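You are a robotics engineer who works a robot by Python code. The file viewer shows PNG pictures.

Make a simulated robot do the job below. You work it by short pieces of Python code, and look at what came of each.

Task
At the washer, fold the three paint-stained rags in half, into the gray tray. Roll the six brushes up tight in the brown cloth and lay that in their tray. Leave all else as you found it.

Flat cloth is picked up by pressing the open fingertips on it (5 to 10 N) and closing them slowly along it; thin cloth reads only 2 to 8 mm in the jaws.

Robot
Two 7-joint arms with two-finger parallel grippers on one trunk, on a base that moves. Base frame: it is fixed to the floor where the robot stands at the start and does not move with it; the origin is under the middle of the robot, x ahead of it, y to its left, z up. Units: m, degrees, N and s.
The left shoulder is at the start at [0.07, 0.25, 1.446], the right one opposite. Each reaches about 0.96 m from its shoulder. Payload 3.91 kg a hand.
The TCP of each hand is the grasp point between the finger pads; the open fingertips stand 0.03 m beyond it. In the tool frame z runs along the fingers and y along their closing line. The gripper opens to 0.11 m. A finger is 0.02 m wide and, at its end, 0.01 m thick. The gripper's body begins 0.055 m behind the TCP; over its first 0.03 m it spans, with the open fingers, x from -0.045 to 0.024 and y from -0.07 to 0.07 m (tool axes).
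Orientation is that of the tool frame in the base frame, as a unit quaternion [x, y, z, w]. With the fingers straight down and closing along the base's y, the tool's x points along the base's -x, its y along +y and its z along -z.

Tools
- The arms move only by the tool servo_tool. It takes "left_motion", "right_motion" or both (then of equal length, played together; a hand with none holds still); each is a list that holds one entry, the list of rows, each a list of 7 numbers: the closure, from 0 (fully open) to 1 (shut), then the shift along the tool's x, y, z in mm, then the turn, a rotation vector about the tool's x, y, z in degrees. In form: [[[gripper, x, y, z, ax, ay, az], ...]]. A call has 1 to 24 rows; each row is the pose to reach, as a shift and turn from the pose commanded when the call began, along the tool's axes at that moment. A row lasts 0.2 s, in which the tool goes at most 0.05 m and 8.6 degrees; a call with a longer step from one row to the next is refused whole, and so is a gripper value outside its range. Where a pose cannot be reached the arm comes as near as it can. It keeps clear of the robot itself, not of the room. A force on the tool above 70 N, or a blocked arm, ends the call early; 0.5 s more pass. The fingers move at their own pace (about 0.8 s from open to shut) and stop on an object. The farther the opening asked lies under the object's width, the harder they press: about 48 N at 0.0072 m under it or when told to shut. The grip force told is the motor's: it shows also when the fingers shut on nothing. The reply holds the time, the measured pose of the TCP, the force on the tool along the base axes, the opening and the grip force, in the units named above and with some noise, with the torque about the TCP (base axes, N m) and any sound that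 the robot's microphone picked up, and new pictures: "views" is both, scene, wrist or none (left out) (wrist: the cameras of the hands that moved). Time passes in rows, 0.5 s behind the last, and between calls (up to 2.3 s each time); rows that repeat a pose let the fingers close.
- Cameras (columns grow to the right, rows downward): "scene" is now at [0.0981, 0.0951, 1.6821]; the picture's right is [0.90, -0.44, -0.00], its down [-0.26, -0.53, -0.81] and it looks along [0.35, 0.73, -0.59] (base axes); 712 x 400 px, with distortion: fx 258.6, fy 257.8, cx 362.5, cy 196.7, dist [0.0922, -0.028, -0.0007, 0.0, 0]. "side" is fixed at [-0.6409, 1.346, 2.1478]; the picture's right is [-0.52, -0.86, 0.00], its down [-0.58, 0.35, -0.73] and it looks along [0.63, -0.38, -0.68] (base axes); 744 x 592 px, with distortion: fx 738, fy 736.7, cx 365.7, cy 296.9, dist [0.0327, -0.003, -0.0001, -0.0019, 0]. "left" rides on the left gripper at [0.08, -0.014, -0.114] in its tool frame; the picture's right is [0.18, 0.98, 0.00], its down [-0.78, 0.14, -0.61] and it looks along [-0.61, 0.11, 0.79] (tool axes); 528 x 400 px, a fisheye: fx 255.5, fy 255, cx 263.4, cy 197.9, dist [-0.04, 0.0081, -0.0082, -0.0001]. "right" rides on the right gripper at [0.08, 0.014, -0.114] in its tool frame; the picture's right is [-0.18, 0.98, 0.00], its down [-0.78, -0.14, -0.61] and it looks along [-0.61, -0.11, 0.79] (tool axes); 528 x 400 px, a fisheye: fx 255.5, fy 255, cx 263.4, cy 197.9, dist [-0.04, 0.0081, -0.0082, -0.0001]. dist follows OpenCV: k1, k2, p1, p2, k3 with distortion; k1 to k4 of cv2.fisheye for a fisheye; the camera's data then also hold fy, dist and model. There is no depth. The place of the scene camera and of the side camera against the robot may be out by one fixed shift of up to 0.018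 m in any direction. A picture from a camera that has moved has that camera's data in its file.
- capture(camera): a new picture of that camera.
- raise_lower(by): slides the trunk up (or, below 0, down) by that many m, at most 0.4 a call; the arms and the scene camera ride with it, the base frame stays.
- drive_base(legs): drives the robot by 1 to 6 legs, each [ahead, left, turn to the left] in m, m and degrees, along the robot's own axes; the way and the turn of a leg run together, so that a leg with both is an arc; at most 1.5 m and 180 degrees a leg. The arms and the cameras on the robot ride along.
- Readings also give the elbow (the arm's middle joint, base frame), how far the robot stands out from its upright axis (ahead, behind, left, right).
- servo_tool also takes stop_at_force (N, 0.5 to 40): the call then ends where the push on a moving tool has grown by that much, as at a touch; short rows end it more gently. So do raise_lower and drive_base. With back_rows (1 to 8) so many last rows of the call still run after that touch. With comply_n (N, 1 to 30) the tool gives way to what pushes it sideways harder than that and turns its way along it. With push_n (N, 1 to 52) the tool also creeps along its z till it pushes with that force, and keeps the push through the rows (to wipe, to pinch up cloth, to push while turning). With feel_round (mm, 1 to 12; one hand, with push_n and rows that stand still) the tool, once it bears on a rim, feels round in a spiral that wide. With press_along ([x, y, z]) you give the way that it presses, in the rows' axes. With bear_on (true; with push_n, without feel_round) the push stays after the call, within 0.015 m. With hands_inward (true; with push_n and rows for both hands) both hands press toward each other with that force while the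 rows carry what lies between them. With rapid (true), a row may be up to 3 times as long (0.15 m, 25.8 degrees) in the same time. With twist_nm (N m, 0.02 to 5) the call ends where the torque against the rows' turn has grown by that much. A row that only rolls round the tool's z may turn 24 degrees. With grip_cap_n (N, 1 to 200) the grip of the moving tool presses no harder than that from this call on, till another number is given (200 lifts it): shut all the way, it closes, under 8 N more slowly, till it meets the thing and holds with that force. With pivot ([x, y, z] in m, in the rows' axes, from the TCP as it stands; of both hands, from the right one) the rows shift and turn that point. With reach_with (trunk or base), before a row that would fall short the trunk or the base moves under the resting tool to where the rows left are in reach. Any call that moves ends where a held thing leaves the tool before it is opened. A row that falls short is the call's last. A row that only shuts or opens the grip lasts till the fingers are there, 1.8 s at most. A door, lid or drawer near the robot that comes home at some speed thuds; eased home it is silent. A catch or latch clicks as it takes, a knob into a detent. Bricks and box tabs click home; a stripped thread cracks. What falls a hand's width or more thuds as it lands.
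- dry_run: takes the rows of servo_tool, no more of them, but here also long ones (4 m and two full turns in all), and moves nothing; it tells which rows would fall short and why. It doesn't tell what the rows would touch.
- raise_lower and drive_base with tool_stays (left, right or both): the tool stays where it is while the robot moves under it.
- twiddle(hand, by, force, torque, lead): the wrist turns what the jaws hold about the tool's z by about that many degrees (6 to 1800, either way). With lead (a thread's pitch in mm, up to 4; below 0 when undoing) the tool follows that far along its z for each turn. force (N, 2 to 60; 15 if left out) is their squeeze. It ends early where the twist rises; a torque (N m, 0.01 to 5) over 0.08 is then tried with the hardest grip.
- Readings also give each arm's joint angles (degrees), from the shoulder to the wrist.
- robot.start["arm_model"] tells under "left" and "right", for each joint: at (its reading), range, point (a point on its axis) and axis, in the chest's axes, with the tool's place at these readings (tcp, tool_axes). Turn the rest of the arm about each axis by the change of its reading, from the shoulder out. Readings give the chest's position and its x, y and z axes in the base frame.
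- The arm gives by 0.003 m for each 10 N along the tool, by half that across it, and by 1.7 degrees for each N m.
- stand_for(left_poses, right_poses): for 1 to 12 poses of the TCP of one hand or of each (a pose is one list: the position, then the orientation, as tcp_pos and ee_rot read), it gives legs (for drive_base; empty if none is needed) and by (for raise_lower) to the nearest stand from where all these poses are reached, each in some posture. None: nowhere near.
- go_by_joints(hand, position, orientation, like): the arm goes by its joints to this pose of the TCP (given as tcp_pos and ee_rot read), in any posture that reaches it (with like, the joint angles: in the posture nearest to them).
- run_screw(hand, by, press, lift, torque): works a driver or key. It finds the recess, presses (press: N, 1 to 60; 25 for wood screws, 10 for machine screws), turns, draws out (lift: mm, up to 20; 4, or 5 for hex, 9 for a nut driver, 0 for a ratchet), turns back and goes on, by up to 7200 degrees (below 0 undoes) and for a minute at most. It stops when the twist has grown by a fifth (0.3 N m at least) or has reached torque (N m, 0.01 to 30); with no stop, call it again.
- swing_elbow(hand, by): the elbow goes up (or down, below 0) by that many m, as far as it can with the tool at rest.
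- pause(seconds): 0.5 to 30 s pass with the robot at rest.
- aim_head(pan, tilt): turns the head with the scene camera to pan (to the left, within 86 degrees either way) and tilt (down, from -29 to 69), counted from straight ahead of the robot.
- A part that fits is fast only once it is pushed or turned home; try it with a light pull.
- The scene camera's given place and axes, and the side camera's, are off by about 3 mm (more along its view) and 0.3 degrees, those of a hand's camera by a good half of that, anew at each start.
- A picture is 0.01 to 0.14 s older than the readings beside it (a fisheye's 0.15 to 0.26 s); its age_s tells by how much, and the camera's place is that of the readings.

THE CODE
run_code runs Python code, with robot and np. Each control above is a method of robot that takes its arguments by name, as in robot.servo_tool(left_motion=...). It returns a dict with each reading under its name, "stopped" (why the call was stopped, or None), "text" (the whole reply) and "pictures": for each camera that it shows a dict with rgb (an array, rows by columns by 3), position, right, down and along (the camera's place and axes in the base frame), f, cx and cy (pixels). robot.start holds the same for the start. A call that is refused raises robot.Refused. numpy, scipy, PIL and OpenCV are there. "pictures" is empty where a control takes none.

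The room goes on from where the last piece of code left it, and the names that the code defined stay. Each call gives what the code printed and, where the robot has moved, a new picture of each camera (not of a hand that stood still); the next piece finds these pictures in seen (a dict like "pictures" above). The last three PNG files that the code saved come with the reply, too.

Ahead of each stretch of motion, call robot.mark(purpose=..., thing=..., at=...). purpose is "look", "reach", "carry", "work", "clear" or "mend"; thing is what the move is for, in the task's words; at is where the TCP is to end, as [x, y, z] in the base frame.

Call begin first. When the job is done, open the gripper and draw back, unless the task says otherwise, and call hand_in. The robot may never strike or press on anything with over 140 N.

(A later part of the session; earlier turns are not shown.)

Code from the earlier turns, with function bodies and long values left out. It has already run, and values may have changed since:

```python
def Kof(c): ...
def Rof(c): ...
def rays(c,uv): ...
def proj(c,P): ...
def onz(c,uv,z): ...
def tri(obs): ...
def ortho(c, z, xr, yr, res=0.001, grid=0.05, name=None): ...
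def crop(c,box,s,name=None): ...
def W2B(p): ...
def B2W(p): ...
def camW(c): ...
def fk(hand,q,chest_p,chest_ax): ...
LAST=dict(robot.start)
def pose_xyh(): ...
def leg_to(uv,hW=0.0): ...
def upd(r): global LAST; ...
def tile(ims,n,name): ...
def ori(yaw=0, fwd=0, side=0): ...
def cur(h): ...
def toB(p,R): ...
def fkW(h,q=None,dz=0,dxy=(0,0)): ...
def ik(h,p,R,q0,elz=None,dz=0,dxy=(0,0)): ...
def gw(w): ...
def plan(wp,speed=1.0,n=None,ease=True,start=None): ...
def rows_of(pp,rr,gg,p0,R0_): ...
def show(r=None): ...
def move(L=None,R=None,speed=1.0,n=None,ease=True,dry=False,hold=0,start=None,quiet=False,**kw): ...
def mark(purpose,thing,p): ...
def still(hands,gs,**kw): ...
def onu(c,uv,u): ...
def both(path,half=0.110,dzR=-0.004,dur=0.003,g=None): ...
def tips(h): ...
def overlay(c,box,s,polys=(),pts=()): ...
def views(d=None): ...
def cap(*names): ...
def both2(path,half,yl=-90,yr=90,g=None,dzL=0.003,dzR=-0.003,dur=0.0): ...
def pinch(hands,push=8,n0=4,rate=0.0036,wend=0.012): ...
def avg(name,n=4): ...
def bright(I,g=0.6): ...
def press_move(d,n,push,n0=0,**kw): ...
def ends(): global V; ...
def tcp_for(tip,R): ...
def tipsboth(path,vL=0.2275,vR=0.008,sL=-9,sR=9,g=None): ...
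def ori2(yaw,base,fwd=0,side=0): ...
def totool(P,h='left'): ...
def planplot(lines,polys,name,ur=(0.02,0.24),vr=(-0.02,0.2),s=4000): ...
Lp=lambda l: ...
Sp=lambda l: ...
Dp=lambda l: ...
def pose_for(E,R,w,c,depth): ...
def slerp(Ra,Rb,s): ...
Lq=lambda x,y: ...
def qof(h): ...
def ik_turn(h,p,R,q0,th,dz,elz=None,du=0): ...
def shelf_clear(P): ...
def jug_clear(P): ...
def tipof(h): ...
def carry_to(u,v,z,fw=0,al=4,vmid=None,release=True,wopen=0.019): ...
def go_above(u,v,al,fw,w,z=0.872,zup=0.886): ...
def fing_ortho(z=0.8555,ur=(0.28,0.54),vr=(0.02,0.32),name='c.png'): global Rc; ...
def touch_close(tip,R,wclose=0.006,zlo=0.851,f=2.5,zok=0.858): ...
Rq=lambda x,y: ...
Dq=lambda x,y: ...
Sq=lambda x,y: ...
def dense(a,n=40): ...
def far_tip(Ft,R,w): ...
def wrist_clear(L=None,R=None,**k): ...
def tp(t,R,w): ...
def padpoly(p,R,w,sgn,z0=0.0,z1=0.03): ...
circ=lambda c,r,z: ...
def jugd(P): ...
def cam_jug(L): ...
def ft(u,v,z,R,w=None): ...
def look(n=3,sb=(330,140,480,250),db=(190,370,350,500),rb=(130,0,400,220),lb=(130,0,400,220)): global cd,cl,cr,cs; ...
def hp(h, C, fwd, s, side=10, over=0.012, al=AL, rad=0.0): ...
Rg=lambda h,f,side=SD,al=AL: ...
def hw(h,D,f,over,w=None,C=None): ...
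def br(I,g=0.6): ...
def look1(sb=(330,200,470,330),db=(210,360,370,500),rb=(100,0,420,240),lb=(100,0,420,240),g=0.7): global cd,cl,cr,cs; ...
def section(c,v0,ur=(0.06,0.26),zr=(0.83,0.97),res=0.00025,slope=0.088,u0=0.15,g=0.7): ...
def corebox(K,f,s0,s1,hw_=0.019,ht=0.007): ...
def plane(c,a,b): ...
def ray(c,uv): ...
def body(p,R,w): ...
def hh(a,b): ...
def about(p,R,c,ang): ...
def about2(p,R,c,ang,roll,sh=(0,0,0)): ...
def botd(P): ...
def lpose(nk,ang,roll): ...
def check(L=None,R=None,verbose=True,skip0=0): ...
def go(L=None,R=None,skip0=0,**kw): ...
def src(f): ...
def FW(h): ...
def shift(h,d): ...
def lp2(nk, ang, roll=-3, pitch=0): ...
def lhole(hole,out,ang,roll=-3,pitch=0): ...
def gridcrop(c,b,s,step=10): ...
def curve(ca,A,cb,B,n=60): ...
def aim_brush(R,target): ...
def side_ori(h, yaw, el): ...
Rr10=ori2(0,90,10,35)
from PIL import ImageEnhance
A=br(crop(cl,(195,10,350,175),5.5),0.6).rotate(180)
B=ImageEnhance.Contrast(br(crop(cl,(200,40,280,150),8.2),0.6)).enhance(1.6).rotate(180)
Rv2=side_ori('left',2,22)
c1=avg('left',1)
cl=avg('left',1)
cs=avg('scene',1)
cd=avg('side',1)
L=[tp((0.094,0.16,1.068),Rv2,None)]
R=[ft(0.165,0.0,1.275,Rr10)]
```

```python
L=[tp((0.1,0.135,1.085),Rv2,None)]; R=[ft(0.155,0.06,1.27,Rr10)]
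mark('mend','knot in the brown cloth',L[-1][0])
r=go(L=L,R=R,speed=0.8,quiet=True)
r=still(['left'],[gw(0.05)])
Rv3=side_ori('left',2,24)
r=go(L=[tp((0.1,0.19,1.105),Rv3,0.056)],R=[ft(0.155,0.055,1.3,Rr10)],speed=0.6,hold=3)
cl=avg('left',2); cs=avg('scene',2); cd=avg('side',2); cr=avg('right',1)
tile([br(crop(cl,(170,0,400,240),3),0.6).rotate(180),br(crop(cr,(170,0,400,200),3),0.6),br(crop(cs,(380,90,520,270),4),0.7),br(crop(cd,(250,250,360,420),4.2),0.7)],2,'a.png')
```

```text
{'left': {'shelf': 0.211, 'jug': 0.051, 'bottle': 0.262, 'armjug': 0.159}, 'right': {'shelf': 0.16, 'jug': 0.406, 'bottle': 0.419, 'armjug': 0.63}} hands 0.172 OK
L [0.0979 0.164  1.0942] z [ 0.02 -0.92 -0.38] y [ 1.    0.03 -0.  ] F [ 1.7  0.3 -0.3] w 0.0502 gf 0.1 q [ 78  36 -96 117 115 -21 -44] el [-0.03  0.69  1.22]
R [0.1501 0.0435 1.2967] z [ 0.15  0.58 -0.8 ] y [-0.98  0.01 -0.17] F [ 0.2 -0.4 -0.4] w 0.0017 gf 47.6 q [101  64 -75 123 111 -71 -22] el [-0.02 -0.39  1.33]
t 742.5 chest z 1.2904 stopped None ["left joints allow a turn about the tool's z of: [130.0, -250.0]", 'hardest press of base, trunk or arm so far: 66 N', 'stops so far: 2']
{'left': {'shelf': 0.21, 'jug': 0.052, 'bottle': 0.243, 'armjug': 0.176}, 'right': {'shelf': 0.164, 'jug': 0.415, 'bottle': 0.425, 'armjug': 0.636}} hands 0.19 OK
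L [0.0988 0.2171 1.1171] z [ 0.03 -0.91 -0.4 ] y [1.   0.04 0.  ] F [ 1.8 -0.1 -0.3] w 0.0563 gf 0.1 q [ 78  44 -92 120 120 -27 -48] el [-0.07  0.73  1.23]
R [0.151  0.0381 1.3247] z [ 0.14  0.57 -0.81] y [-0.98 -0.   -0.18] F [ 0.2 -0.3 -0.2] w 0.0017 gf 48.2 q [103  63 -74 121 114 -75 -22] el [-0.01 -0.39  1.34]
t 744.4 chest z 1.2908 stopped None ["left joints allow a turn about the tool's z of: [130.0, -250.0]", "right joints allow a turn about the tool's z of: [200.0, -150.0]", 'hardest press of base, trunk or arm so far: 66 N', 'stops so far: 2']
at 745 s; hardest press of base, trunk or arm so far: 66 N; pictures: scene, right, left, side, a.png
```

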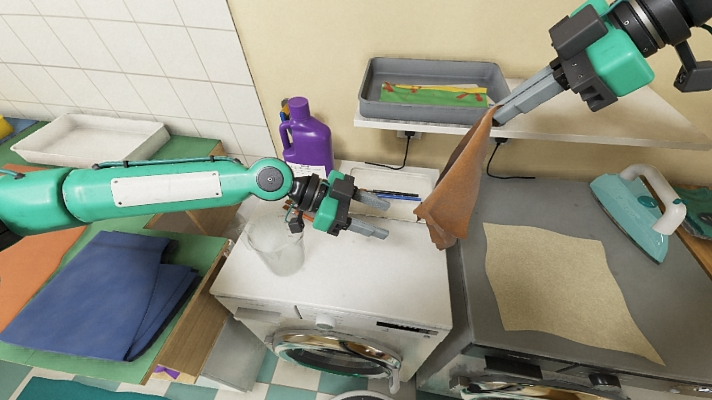

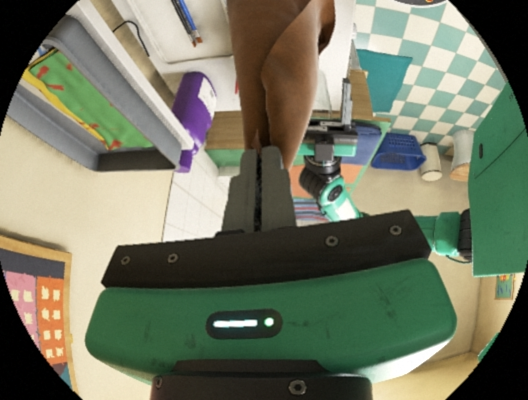

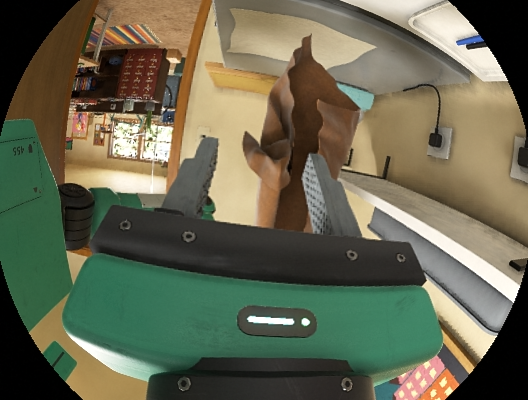

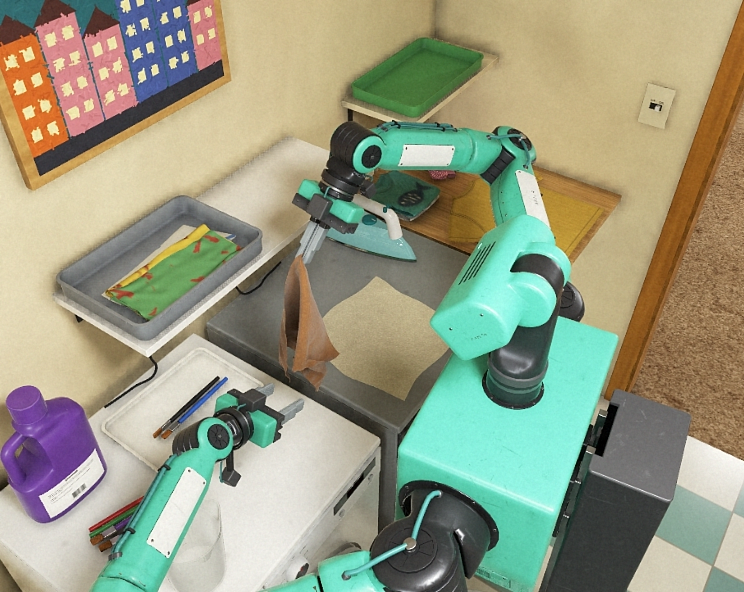

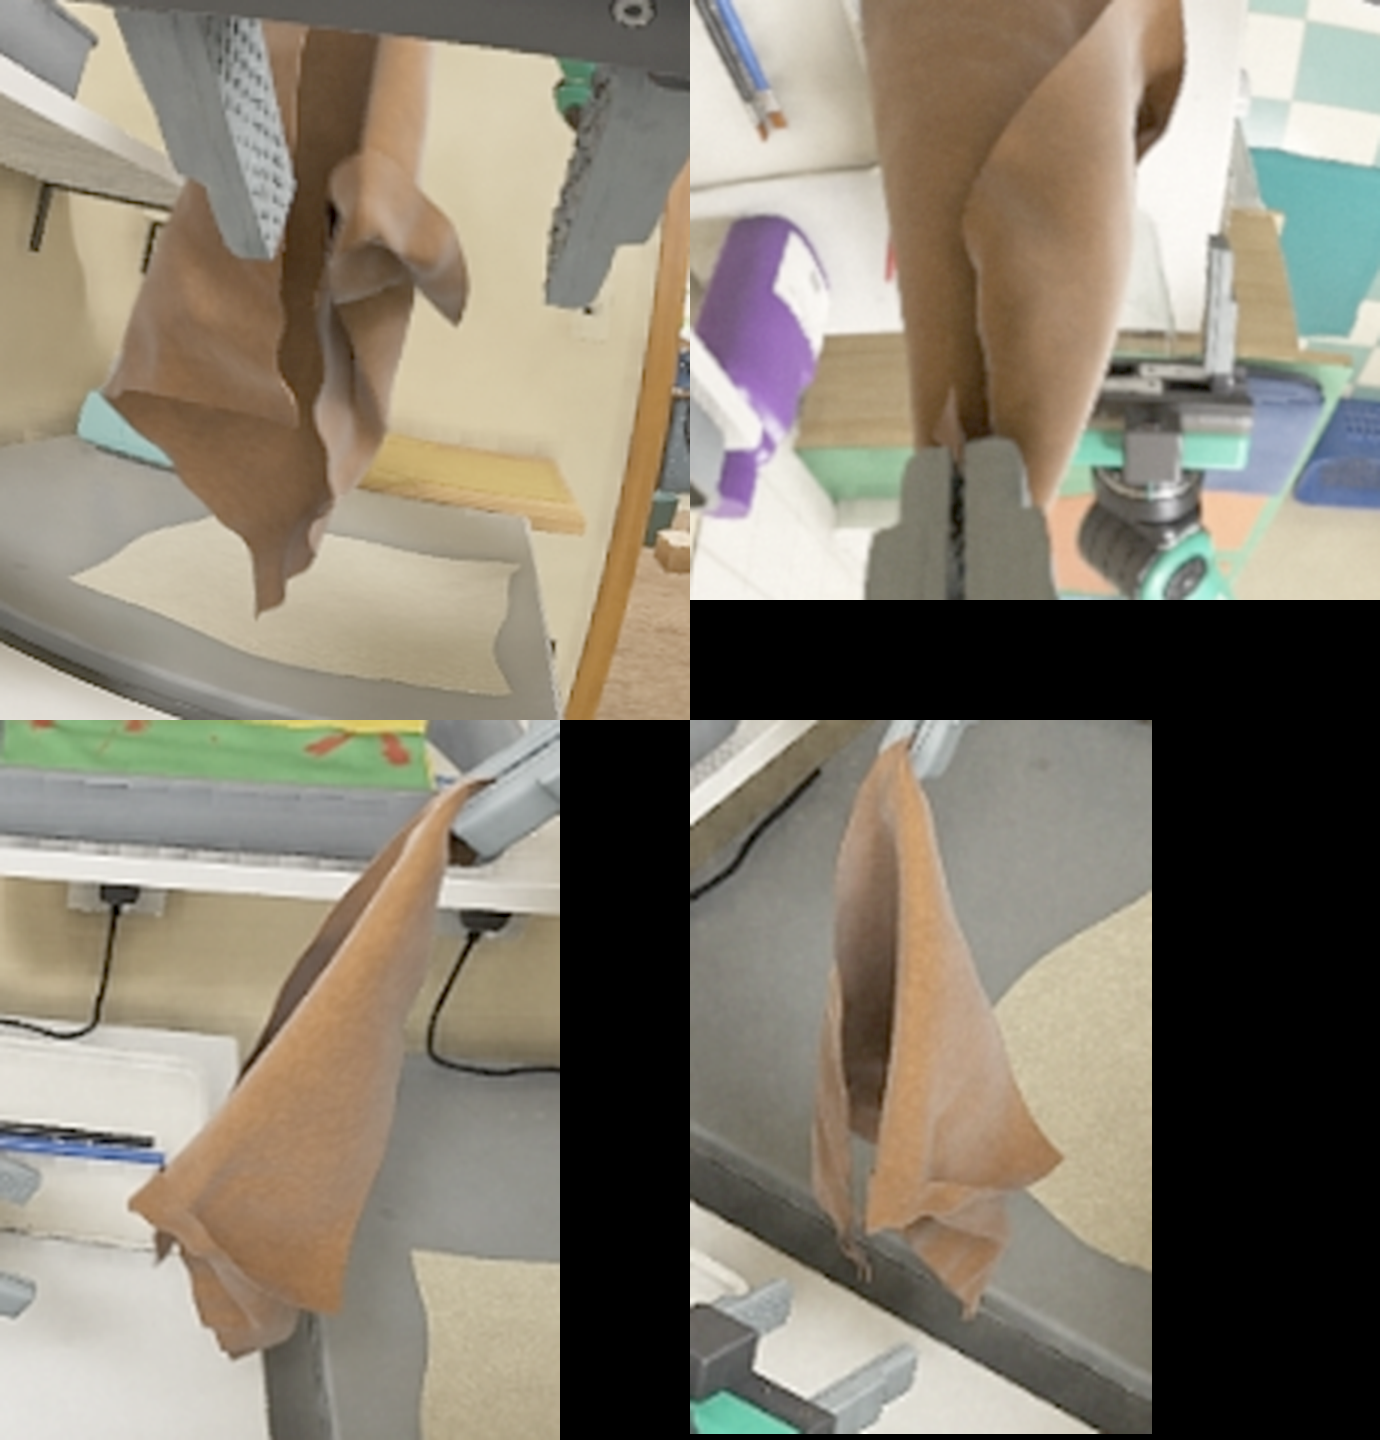

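```python
cl=avg('left',1); cs=avg('scene',1); cd=avg('side',1); cl2=avg('left',1)
tile([gridcrop(cl,(230,15,380,200),4),gridcrop(cs,(400,190,480,260),8),gridcrop(cd,(270,335,345,400),8),gridcrop(cl2,(230,15,380,200),4)],2,'a.png')
```

```text
at 745 s; hardest press of base, trunk or arm so far: 66 N; pictures: a.png
```

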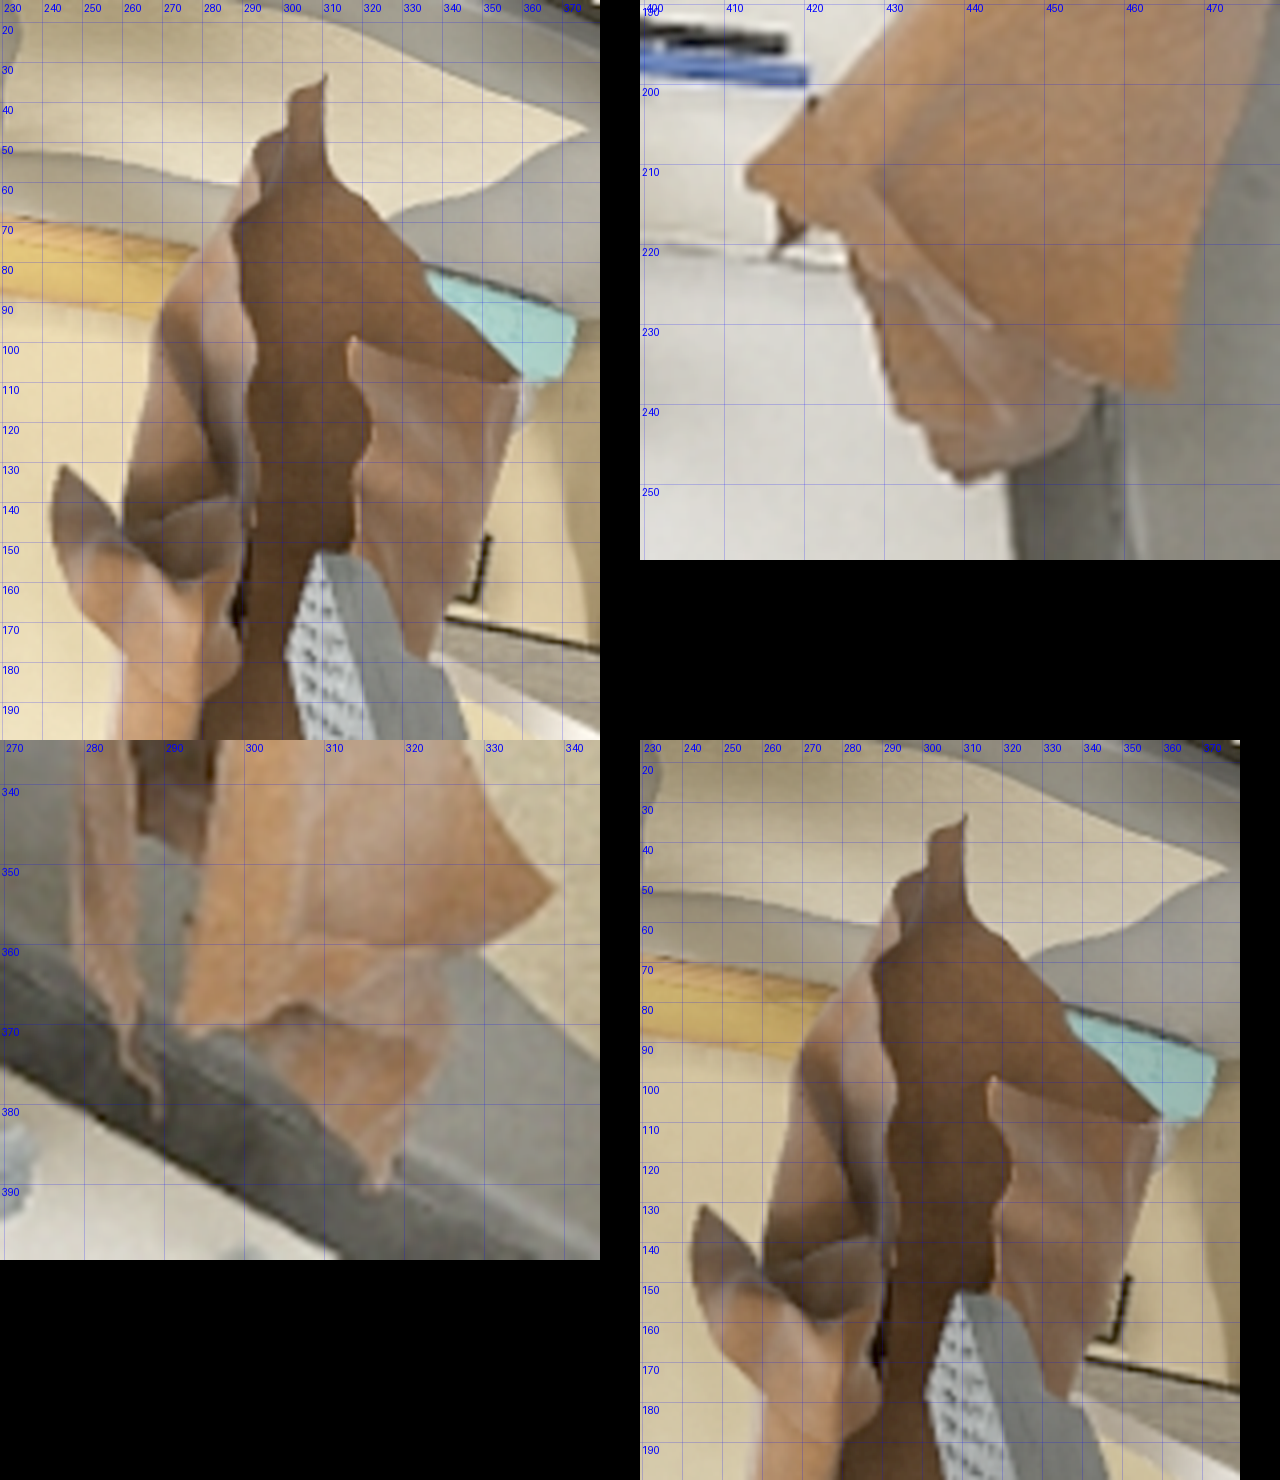

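```python
tr=tipof('right')
C=tri([(cl,(311,33)),(cs,(440,250)),(cd,(316.5,391))]); print(C,np.linalg.norm(C[0]-tr))
print(tri([(cl,(311,33)),(cd,(316.5,391))]),tri([(cl,(311,33)),(cs,(440,250))]))
print('edge1'); _=curve(cl,[(301,38),(293,50),(288,72)],cs,[(438,249.5),(432,241),(429,230),(425,219)])
print('edge2'); _=curve(cl,[(311,57),(323,68),(340,87)],cs,[(441,250),(450,247),(457,240)])
B=tri([(cl,(317.5,98.5)),(cs,(416,221.5)),(cd,(289,382))]); print('B',B,np.linalg.norm(B[0]-tr))
print('kink',tri([(cs,(466,238)),(cd,(339,353))]),'cuff',tri([(cs,(412.5,211)),(cd,(292,370.5))]),tri([(cl,(245,131)),(cd,(292,370.5))]))
```

```text
(array([0.1481, 0.0519, 0.9446]), [0.0006, 0.0018, 0.0022]) 0.35598508093233894
(array([0.1498, 0.0484, 0.9426]), [0.0006, 0.0006]) (array([0.1476, 0.0533, 0.9443]), [0.0007, 0.0007])
edge1
(301, 38) (array([0.1358, 0.0623, 0.9607]), [0.0013, 0.0013])
(293, 50) (array([0.1264, 0.0683, 0.9813]), [0.0, 0.0])
(288, 72) (array([0.1217, 0.0866, 1.0157]), [0.0001, 0.0001])
edge2
(311, 57) (array([0.16  , 0.0227, 0.9678]), [0.0002, 0.0002])
(323, 68) (array([0.1727, 0.0187, 0.9737]), [0.0089, 0.0089])
(340, 87) (array([0.1824, 0.0253, 0.9893]), [0.0263, 0.0263])
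B (array([0.1484, 0.1263, 1.0464]), [0.0022, 0.0009, 0.003]) 0.26385695791745545
kink (array([0.0938, 0.0386, 1.0851]), [0.0013, 0.0013]) cuff (array([0.1258, 0.1416, 1.1093]), [0.0014, 0.0014]) (array([0.1058, 0.1415, 1.0998]), [0.0234, 0.0234])
at 745 s; hardest press of base, trunk or arm so far: 66 N; pictures: none, as the robot has not moved
```

```python
Rc=side_ori('left',24,14); zc=Rc.apply([0,0,1]); tgt=np.array([0.144,0.048,0.968])+zc*0.014
L=[tp(tgt-zc*0.12+[0,0,0.03],slerp(Rv3,Rc,0.7),0.056),tp(tgt-zc*0.05,Rc,0.054),tp(tgt,Rc,0.05)]
mark('mend','lowest corner of the brown cloth',L[-1][0])
r=go(L=L,speed=0.8,quiet=True)
c1=avg('left',1)
r=still(['left'],[1.0])
if LAST['left_grip_force']<12: upd(robot.pause(seconds=0.5)); show()
cl=avg('left',1); cs=avg('scene',1); cd=avg('side',1)
tile([br(crop(c1,(170,60,360,240),3),0.6),br(crop(cl,(170,60,360,240),3),0.6),br(crop(cs,(370,150,500,290),4),0.7),br(crop(cd,(250,310,360,440),4.5),0.7)],2,'a.png')
```

```text
{'left': {'shelf': 0.218, 'jug': 0.033, 'bottle': 0.255, 'armjug': 0.09}} hands 0.233 OK
L [0.1379 0.0623 0.9719] z [ 0.4  -0.88 -0.25] y [0.91 0.41 0.  ] F [ 2.   0.8 -0.9] w 0.0017 gf 48.0 q [  83   11 -126  104  130   32  -47] el [0.06 0.54 1.23]
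R [0.1512 0.0377 1.3246] z [ 0.14  0.57 -0.81] y [-0.98 -0.   -0.18] F [-0.  -0.1 -0.7] w 0.0017 gf 48.1 q [104  63 -74 121 114 -74 -22] el [-0.01 -0.39  1.34]
t 748.6 chest z 1.2903 stopped None ["left joints allow a turn about the tool's z of: [150.0, -270.0]", 'hardest press of base, trunk or arm so far: 66 N', 'stops so far: 2']
at 749 s; hardest press of base, trunk or arm so far: 66 N; pictures: scene, left, side, a.png
```

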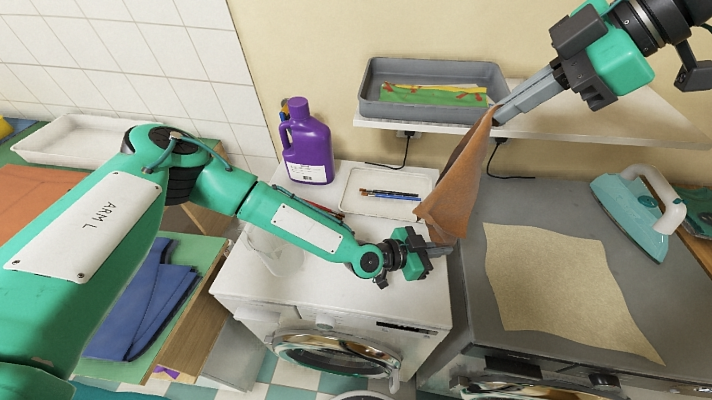

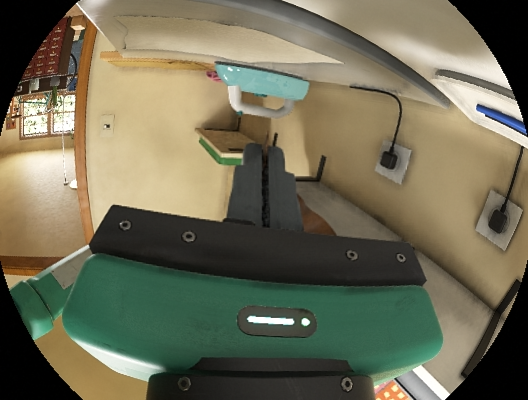

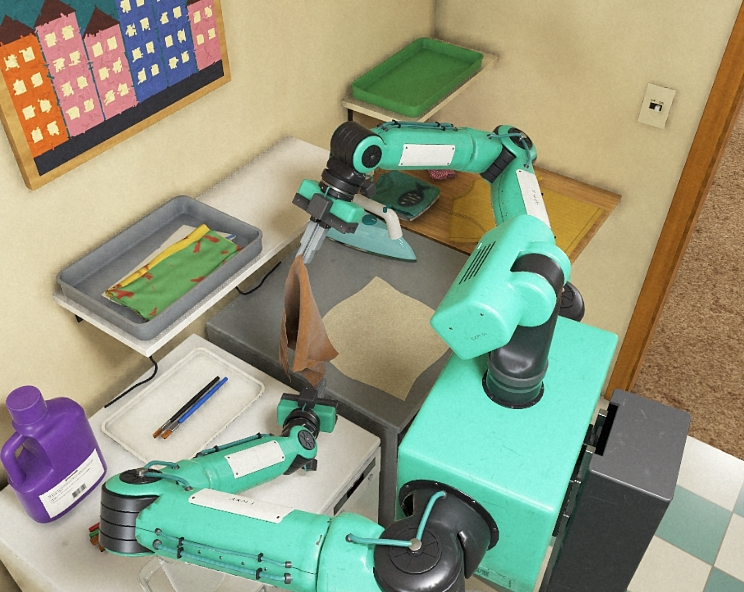

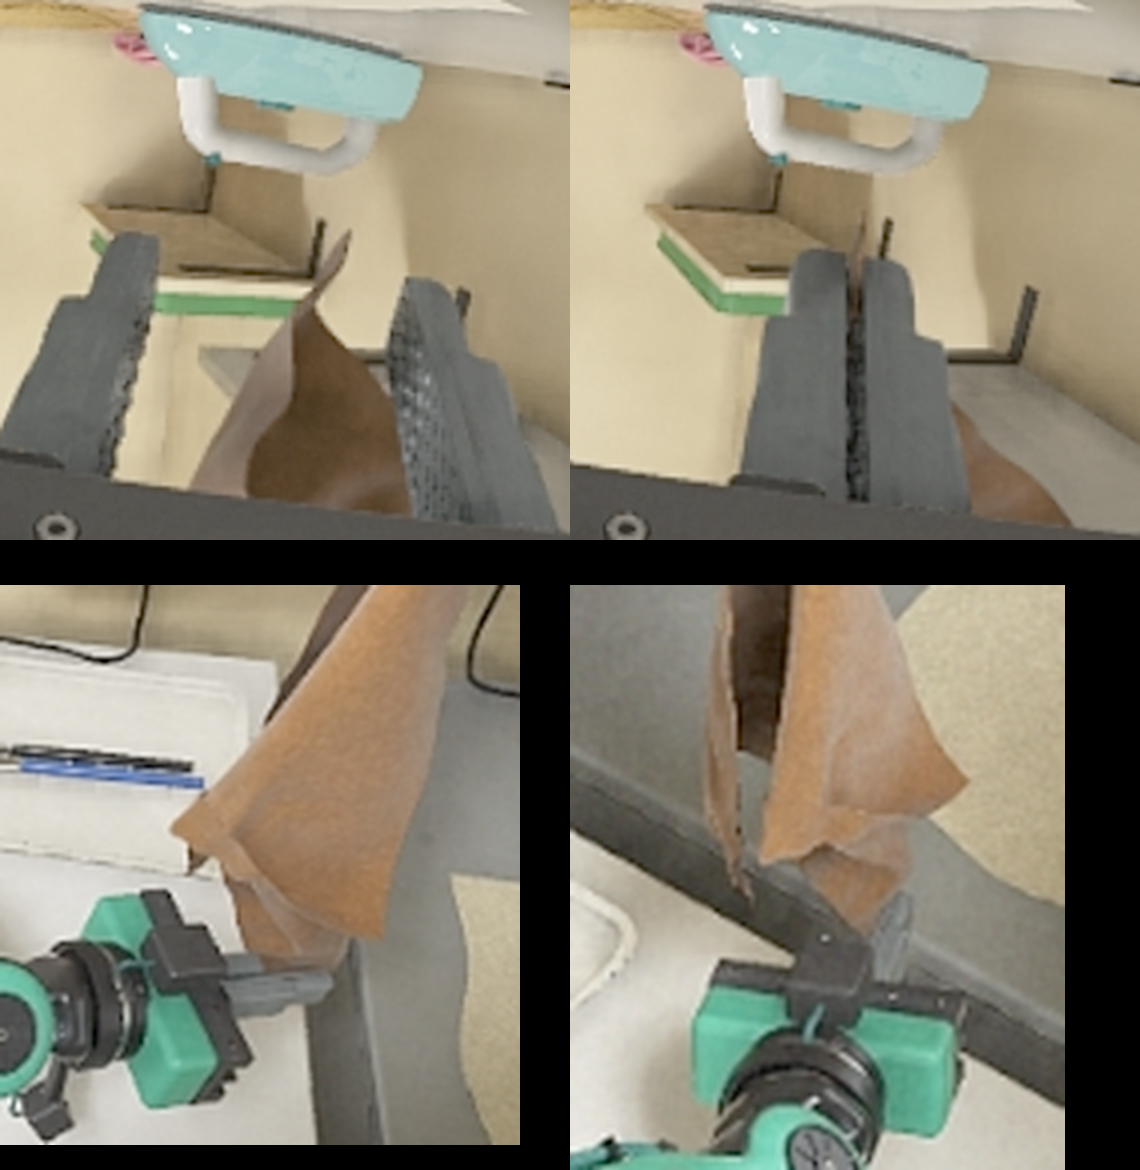

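```python
Rc2=side_ori('left',12,16)
L=[tp((0.155,0.07,1.0),slerp(Rc,Rc2,0.5),None),tp((0.16,0.105,1.025),Rc2,None),tp((0.16,0.125,1.02),Rc2,None)]
R=[ft(0.155,-0.04,1.305,Rr10),ft(0.155,-0.105,1.31,Rr10),ft(0.155,-0.135,1.32,Rr10)]
mark('mend','knot in the brown cloth',R[-1][0])
r=go(L=L[:2],R=R[:2],speed=0.6,quiet=True); print(np.linalg.norm(tipof('left')-tipof('right')),FW('right'))
if np.linalg.norm(FW('right'))<7: r=go(L=L[2:],R=R[2:],n=6,ease=False,stop_at_force=10)
print(np.linalg.norm(tipof('left')-tipof('right')))
look1((380,70,620,290),(240,200,420,430),(150,0,450,260),(170,0,420,220))
```

```text
{'left': {'shelf': 0.187, 'jug': 0.06, 'bottle': 0.241, 'armjug': 0.104}, 'right': {'shelf': 0.163, 'jug': 0.448, 'bottle': 0.452, 'armjug': 0.674}} hands 0.267 OK
0.35433761926488005 [ 0.1633  0.3651 -1.1   ]
{'left': {'shelf': 0.188, 'jug': 0.05, 'bottle': 0.23, 'armjug': 0.089}, 'right': {'shelf': 0.163, 'jug': 0.577, 'bottle': 0.581, 'armjug': 0.713}} hands 0.362 OK
L [0.153  0.1514 1.0302] z [ 0.2  -0.94 -0.28] y [0.98 0.21 0.  ] F [ 1.7 -3.6  3.6] w 0.0017 gf 48.2 q [  90   26 -123  107   73   15    5] el [0.02 0.63 1.28]
R [ 0.1506 -0.1515  1.3434] z [ 0.14  0.57 -0.81] y [-0.98 -0.   -0.17] F [-0.1  3.7 -4.9] w 0.0017 gf 47.7 q [102  83 -69 112 124 -89 -47] el [-0.13 -0.45  1.31]
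t 754.1 chest z 1.2901 stopped None ["left joints allow a turn about the tool's z of: [310.0, -170.0]", "right joints allow a turn about the tool's z of: [220.0, -120.0]", 'hardest press of base, trunk or arm so far: 66 N', 'stops so far: 2']
0.39335935233467284
at 755 s; hardest press of base, trunk or arm so far: 66 N; pictures: scene, right, left, side, a.png
```

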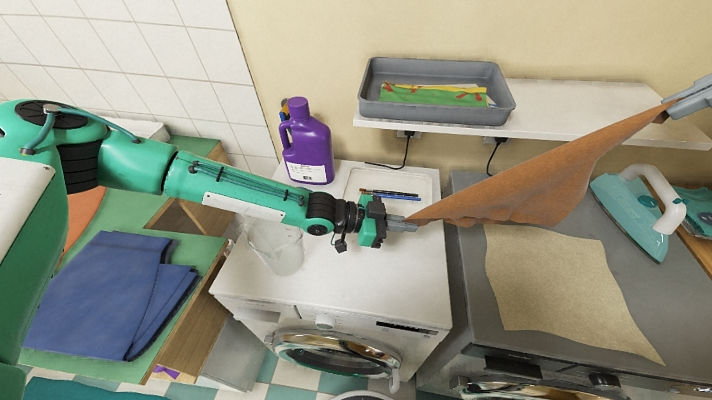

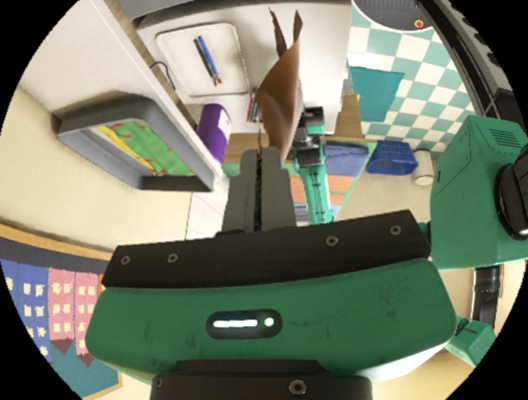

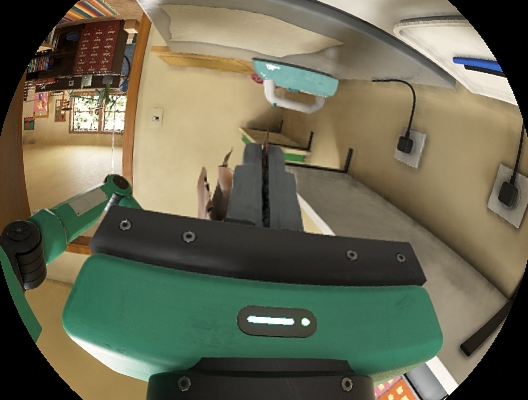

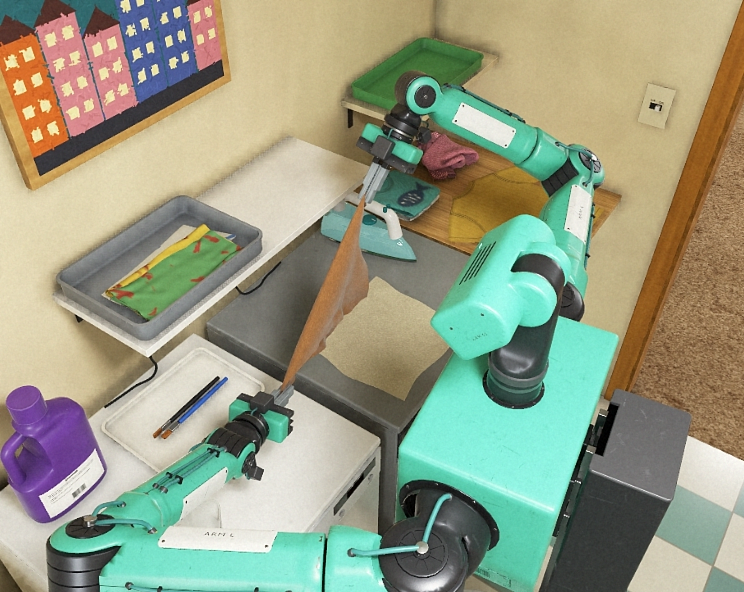

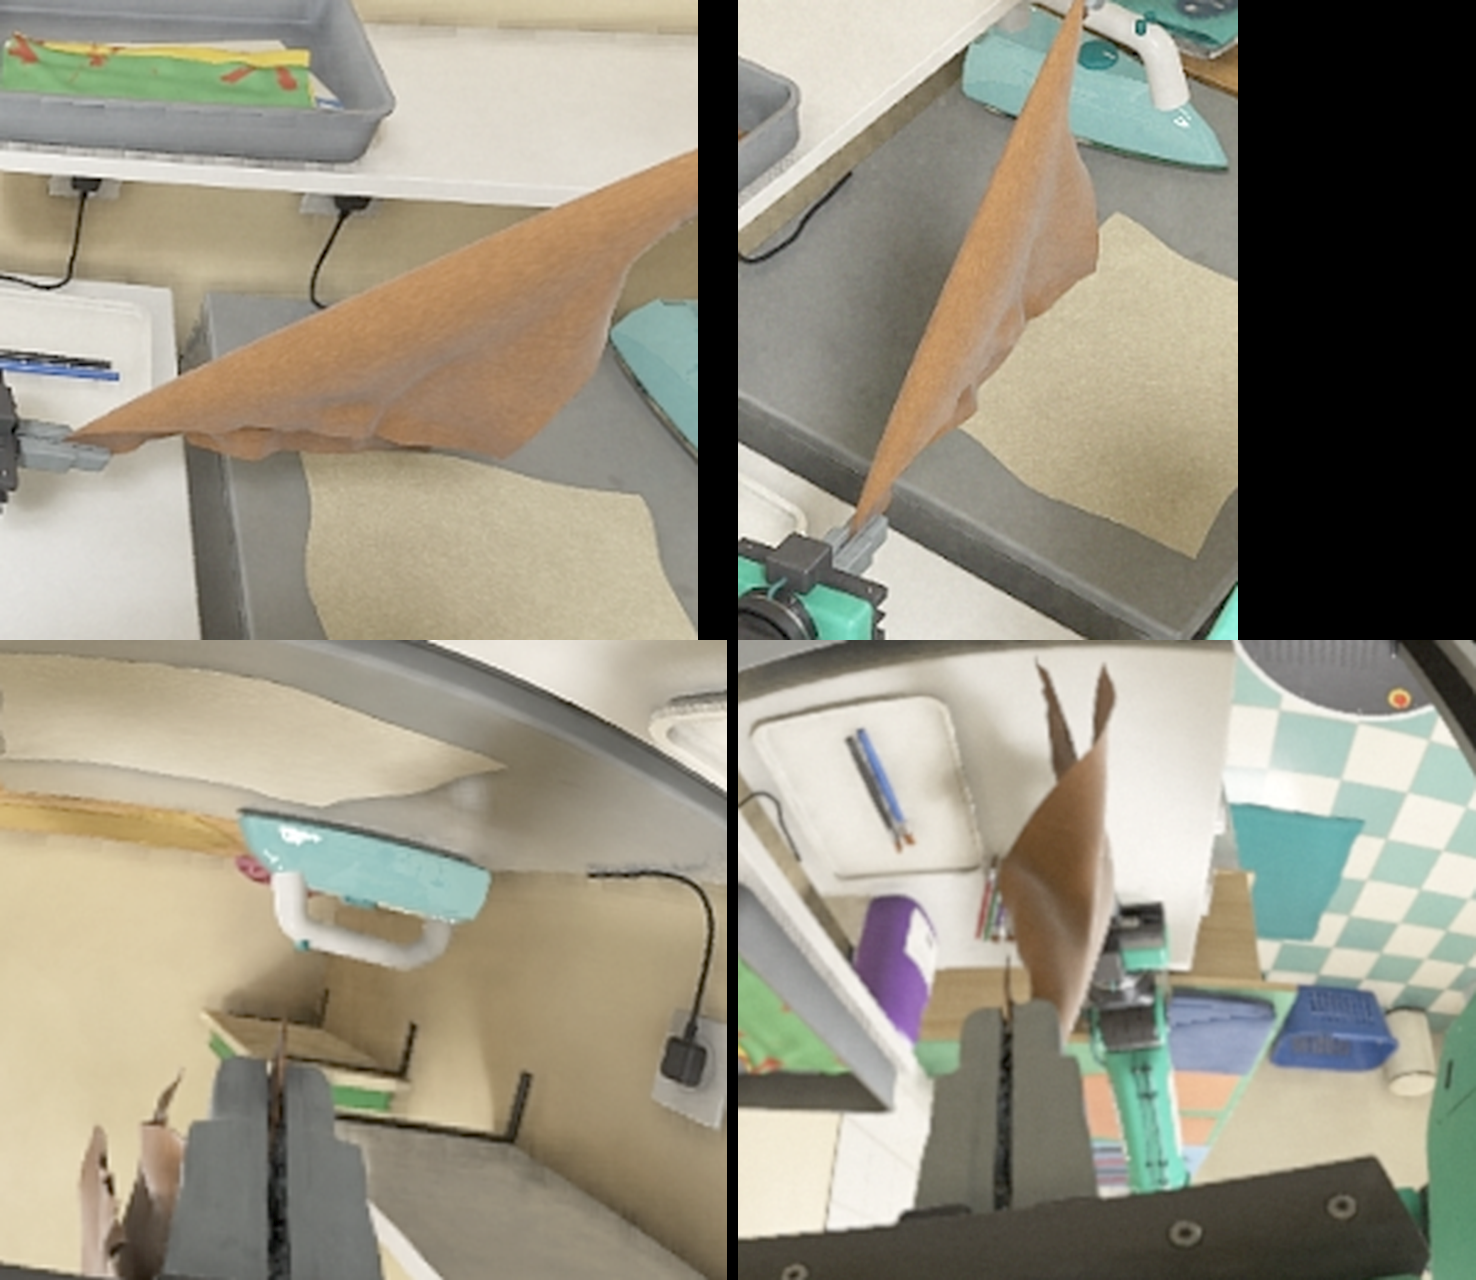

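```python
cs=avg('scene',4); cd=avg('side',3); cr=avg('right',2); cl=avg('left',2)
tile([ImageEnhance.Contrast(gridcrop(cs,(400,140,610,245),4.6,20)).enhance(1.5),ImageEnhance.Contrast(gridcrop(cd,(280,235,380,390),4.2,20)).enhance(1.5),gridcrop(cl,(180,130,250,230),6),gridcrop(cr,(240,0,330,170),3.8)],2,'a.png')
tr=tipof('right'); tl=tipof('left')
for nm,o in (('near tip',[(cs,(555.3,226.4)),(cr,(296,9))]),('near tip',[(cd,(368,294)),(cr,(296,9))]),('far tip',[(cl,(231,148)),(cr,(272,7))]),('near tip',[(cl,(203,167)),(cr,(296,9))])):
    x=tri(o); print(nm,x,round(float(np.linalg.norm(x[0]-tr)),3),round(float(np.linalg.norm(x[0]-tl)),3))
```

```text
near tip (array([ 0.133 , -0.1163,  1.1007]), [0.0021, 0.0021]) 0.22 0.253
near tip (array([ 0.1342, -0.1172,  1.1041]), [0.0006, 0.0006]) 0.217 0.255
far tip (array([ 0.1701, -0.0956,  1.0598]), [0.0019, 0.0019]) 0.263 0.222
near tip (array([ 0.1346, -0.1137,  1.0987]), [0.0002, 0.0002]) 0.222 0.25
at 755 s; hardest press of base, trunk or arm so far: 66 N; pictures: a.png
```

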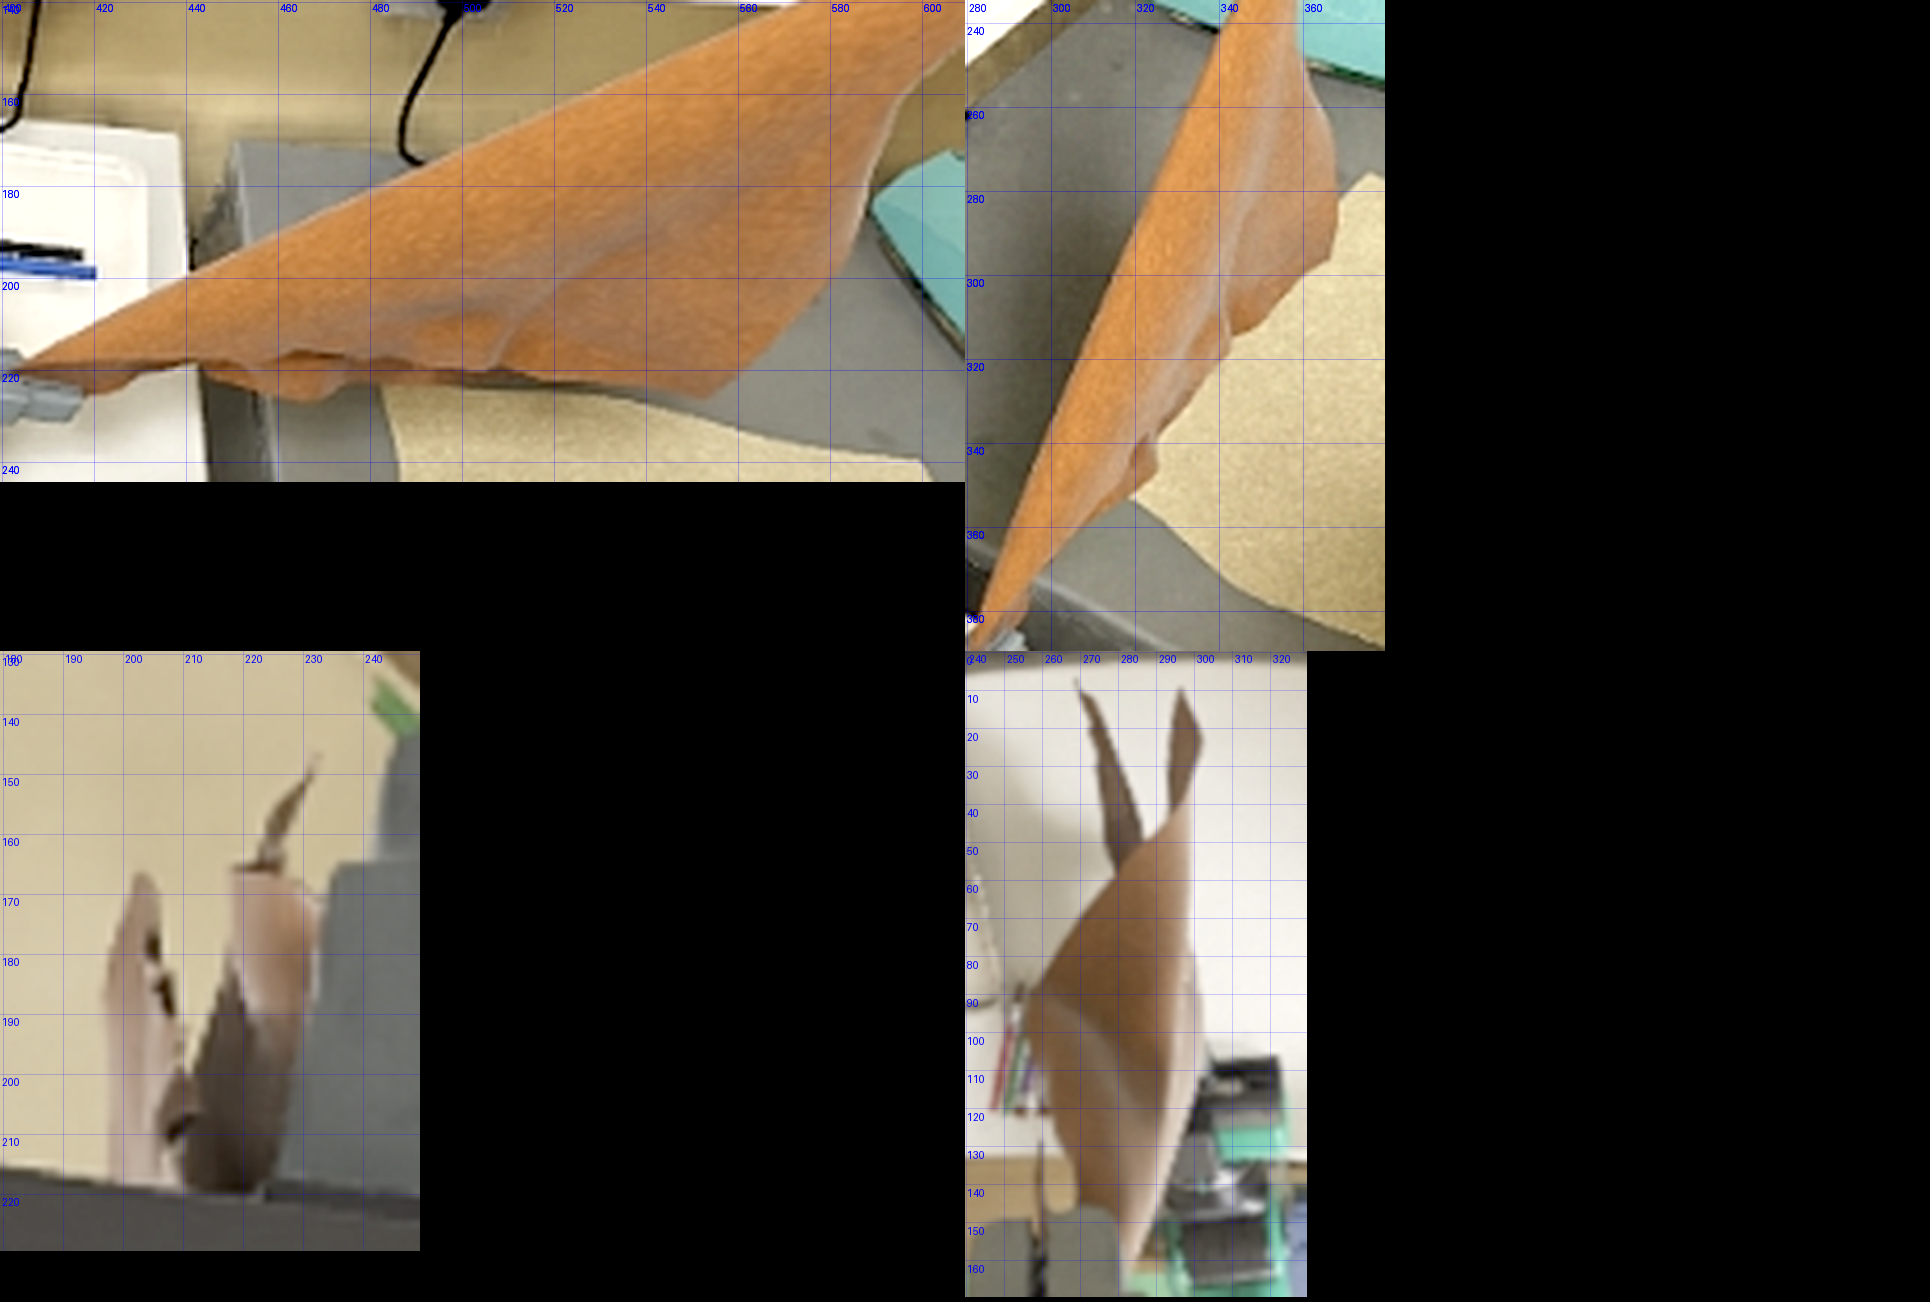

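```python
Rc3=side_ori('left',4,35); Rr11=ori2(0,90,10,48)
L=[tp((0.165,0.175,1.09),slerp(Rc2,Rc3,0.5),None),tp((0.17,0.215,1.165),Rc3,None)]
R=[ft(0.165,-0.16,1.255,slerp(Rr10,Rr11,0.5)),ft(0.17,-0.163,1.18,Rr11)]
mark('look','brown cloth',L[-1][0])
r=go(L=L,R=R,speed=0.7,hold=3)
cs=avg('scene',3); cd=avg('side',2); cr=avg('right',1); cl=avg('left',1)
tile([ImageEnhance.Contrast(gridcrop(cs,(360,140,640,290),3.4,20)).enhance(1.3),ImageEnhance.Contrast(gridcrop(cd,(210,220,410,420),3,20)).enhance(1.3),br(crop(cl,(150,40,380,240),3),0.6),br(crop(cr,(170,0,400,200),3),0.6)],2,'a.png')
```

```text
{'left': {'shelf': 0.142, 'jug': 0.036, 'bottle': 0.19, 'armjug': 0.119}, 'right': {'shelf': 0.146, 'jug': 0.559, 'bottle': 0.586, 'armjug': 0.716}} hands 0.356 OK
L [0.1677 0.2398 1.1812] z [ 0.06 -0.82 -0.58] y [1.   0.07 0.  ] F [ 1.4 -3.6 -0.8] w 0.0017 gf 48.0 q [ 131   22 -144  110   30   30   69] el [-0.05  0.6   1.52]
R [ 0.1656 -0.1852  1.201 ] z [ 0.11  0.75 -0.66] y [-0.99  0.   -0.17] F [-0.1  3.3 -0.5] w 0.0017 gf 47.8 q [ 88  93 -82 111 134 -68 -75] el [-0.2  -0.47  1.29]
t 756.9 chest z 1.29 stopped None ["left joints allow a turn about the tool's z of: [320.0, -110.0]", "right joints allow a turn about the tool's z of: [240.0, -90.0]", 'hardest press of base, trunk or arm so far: 66 N', 'stops so far: 2']
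at 758 s; hardest press of base, trunk or arm so far: 66 N; pictures: scene, right, left, side, a.png
```

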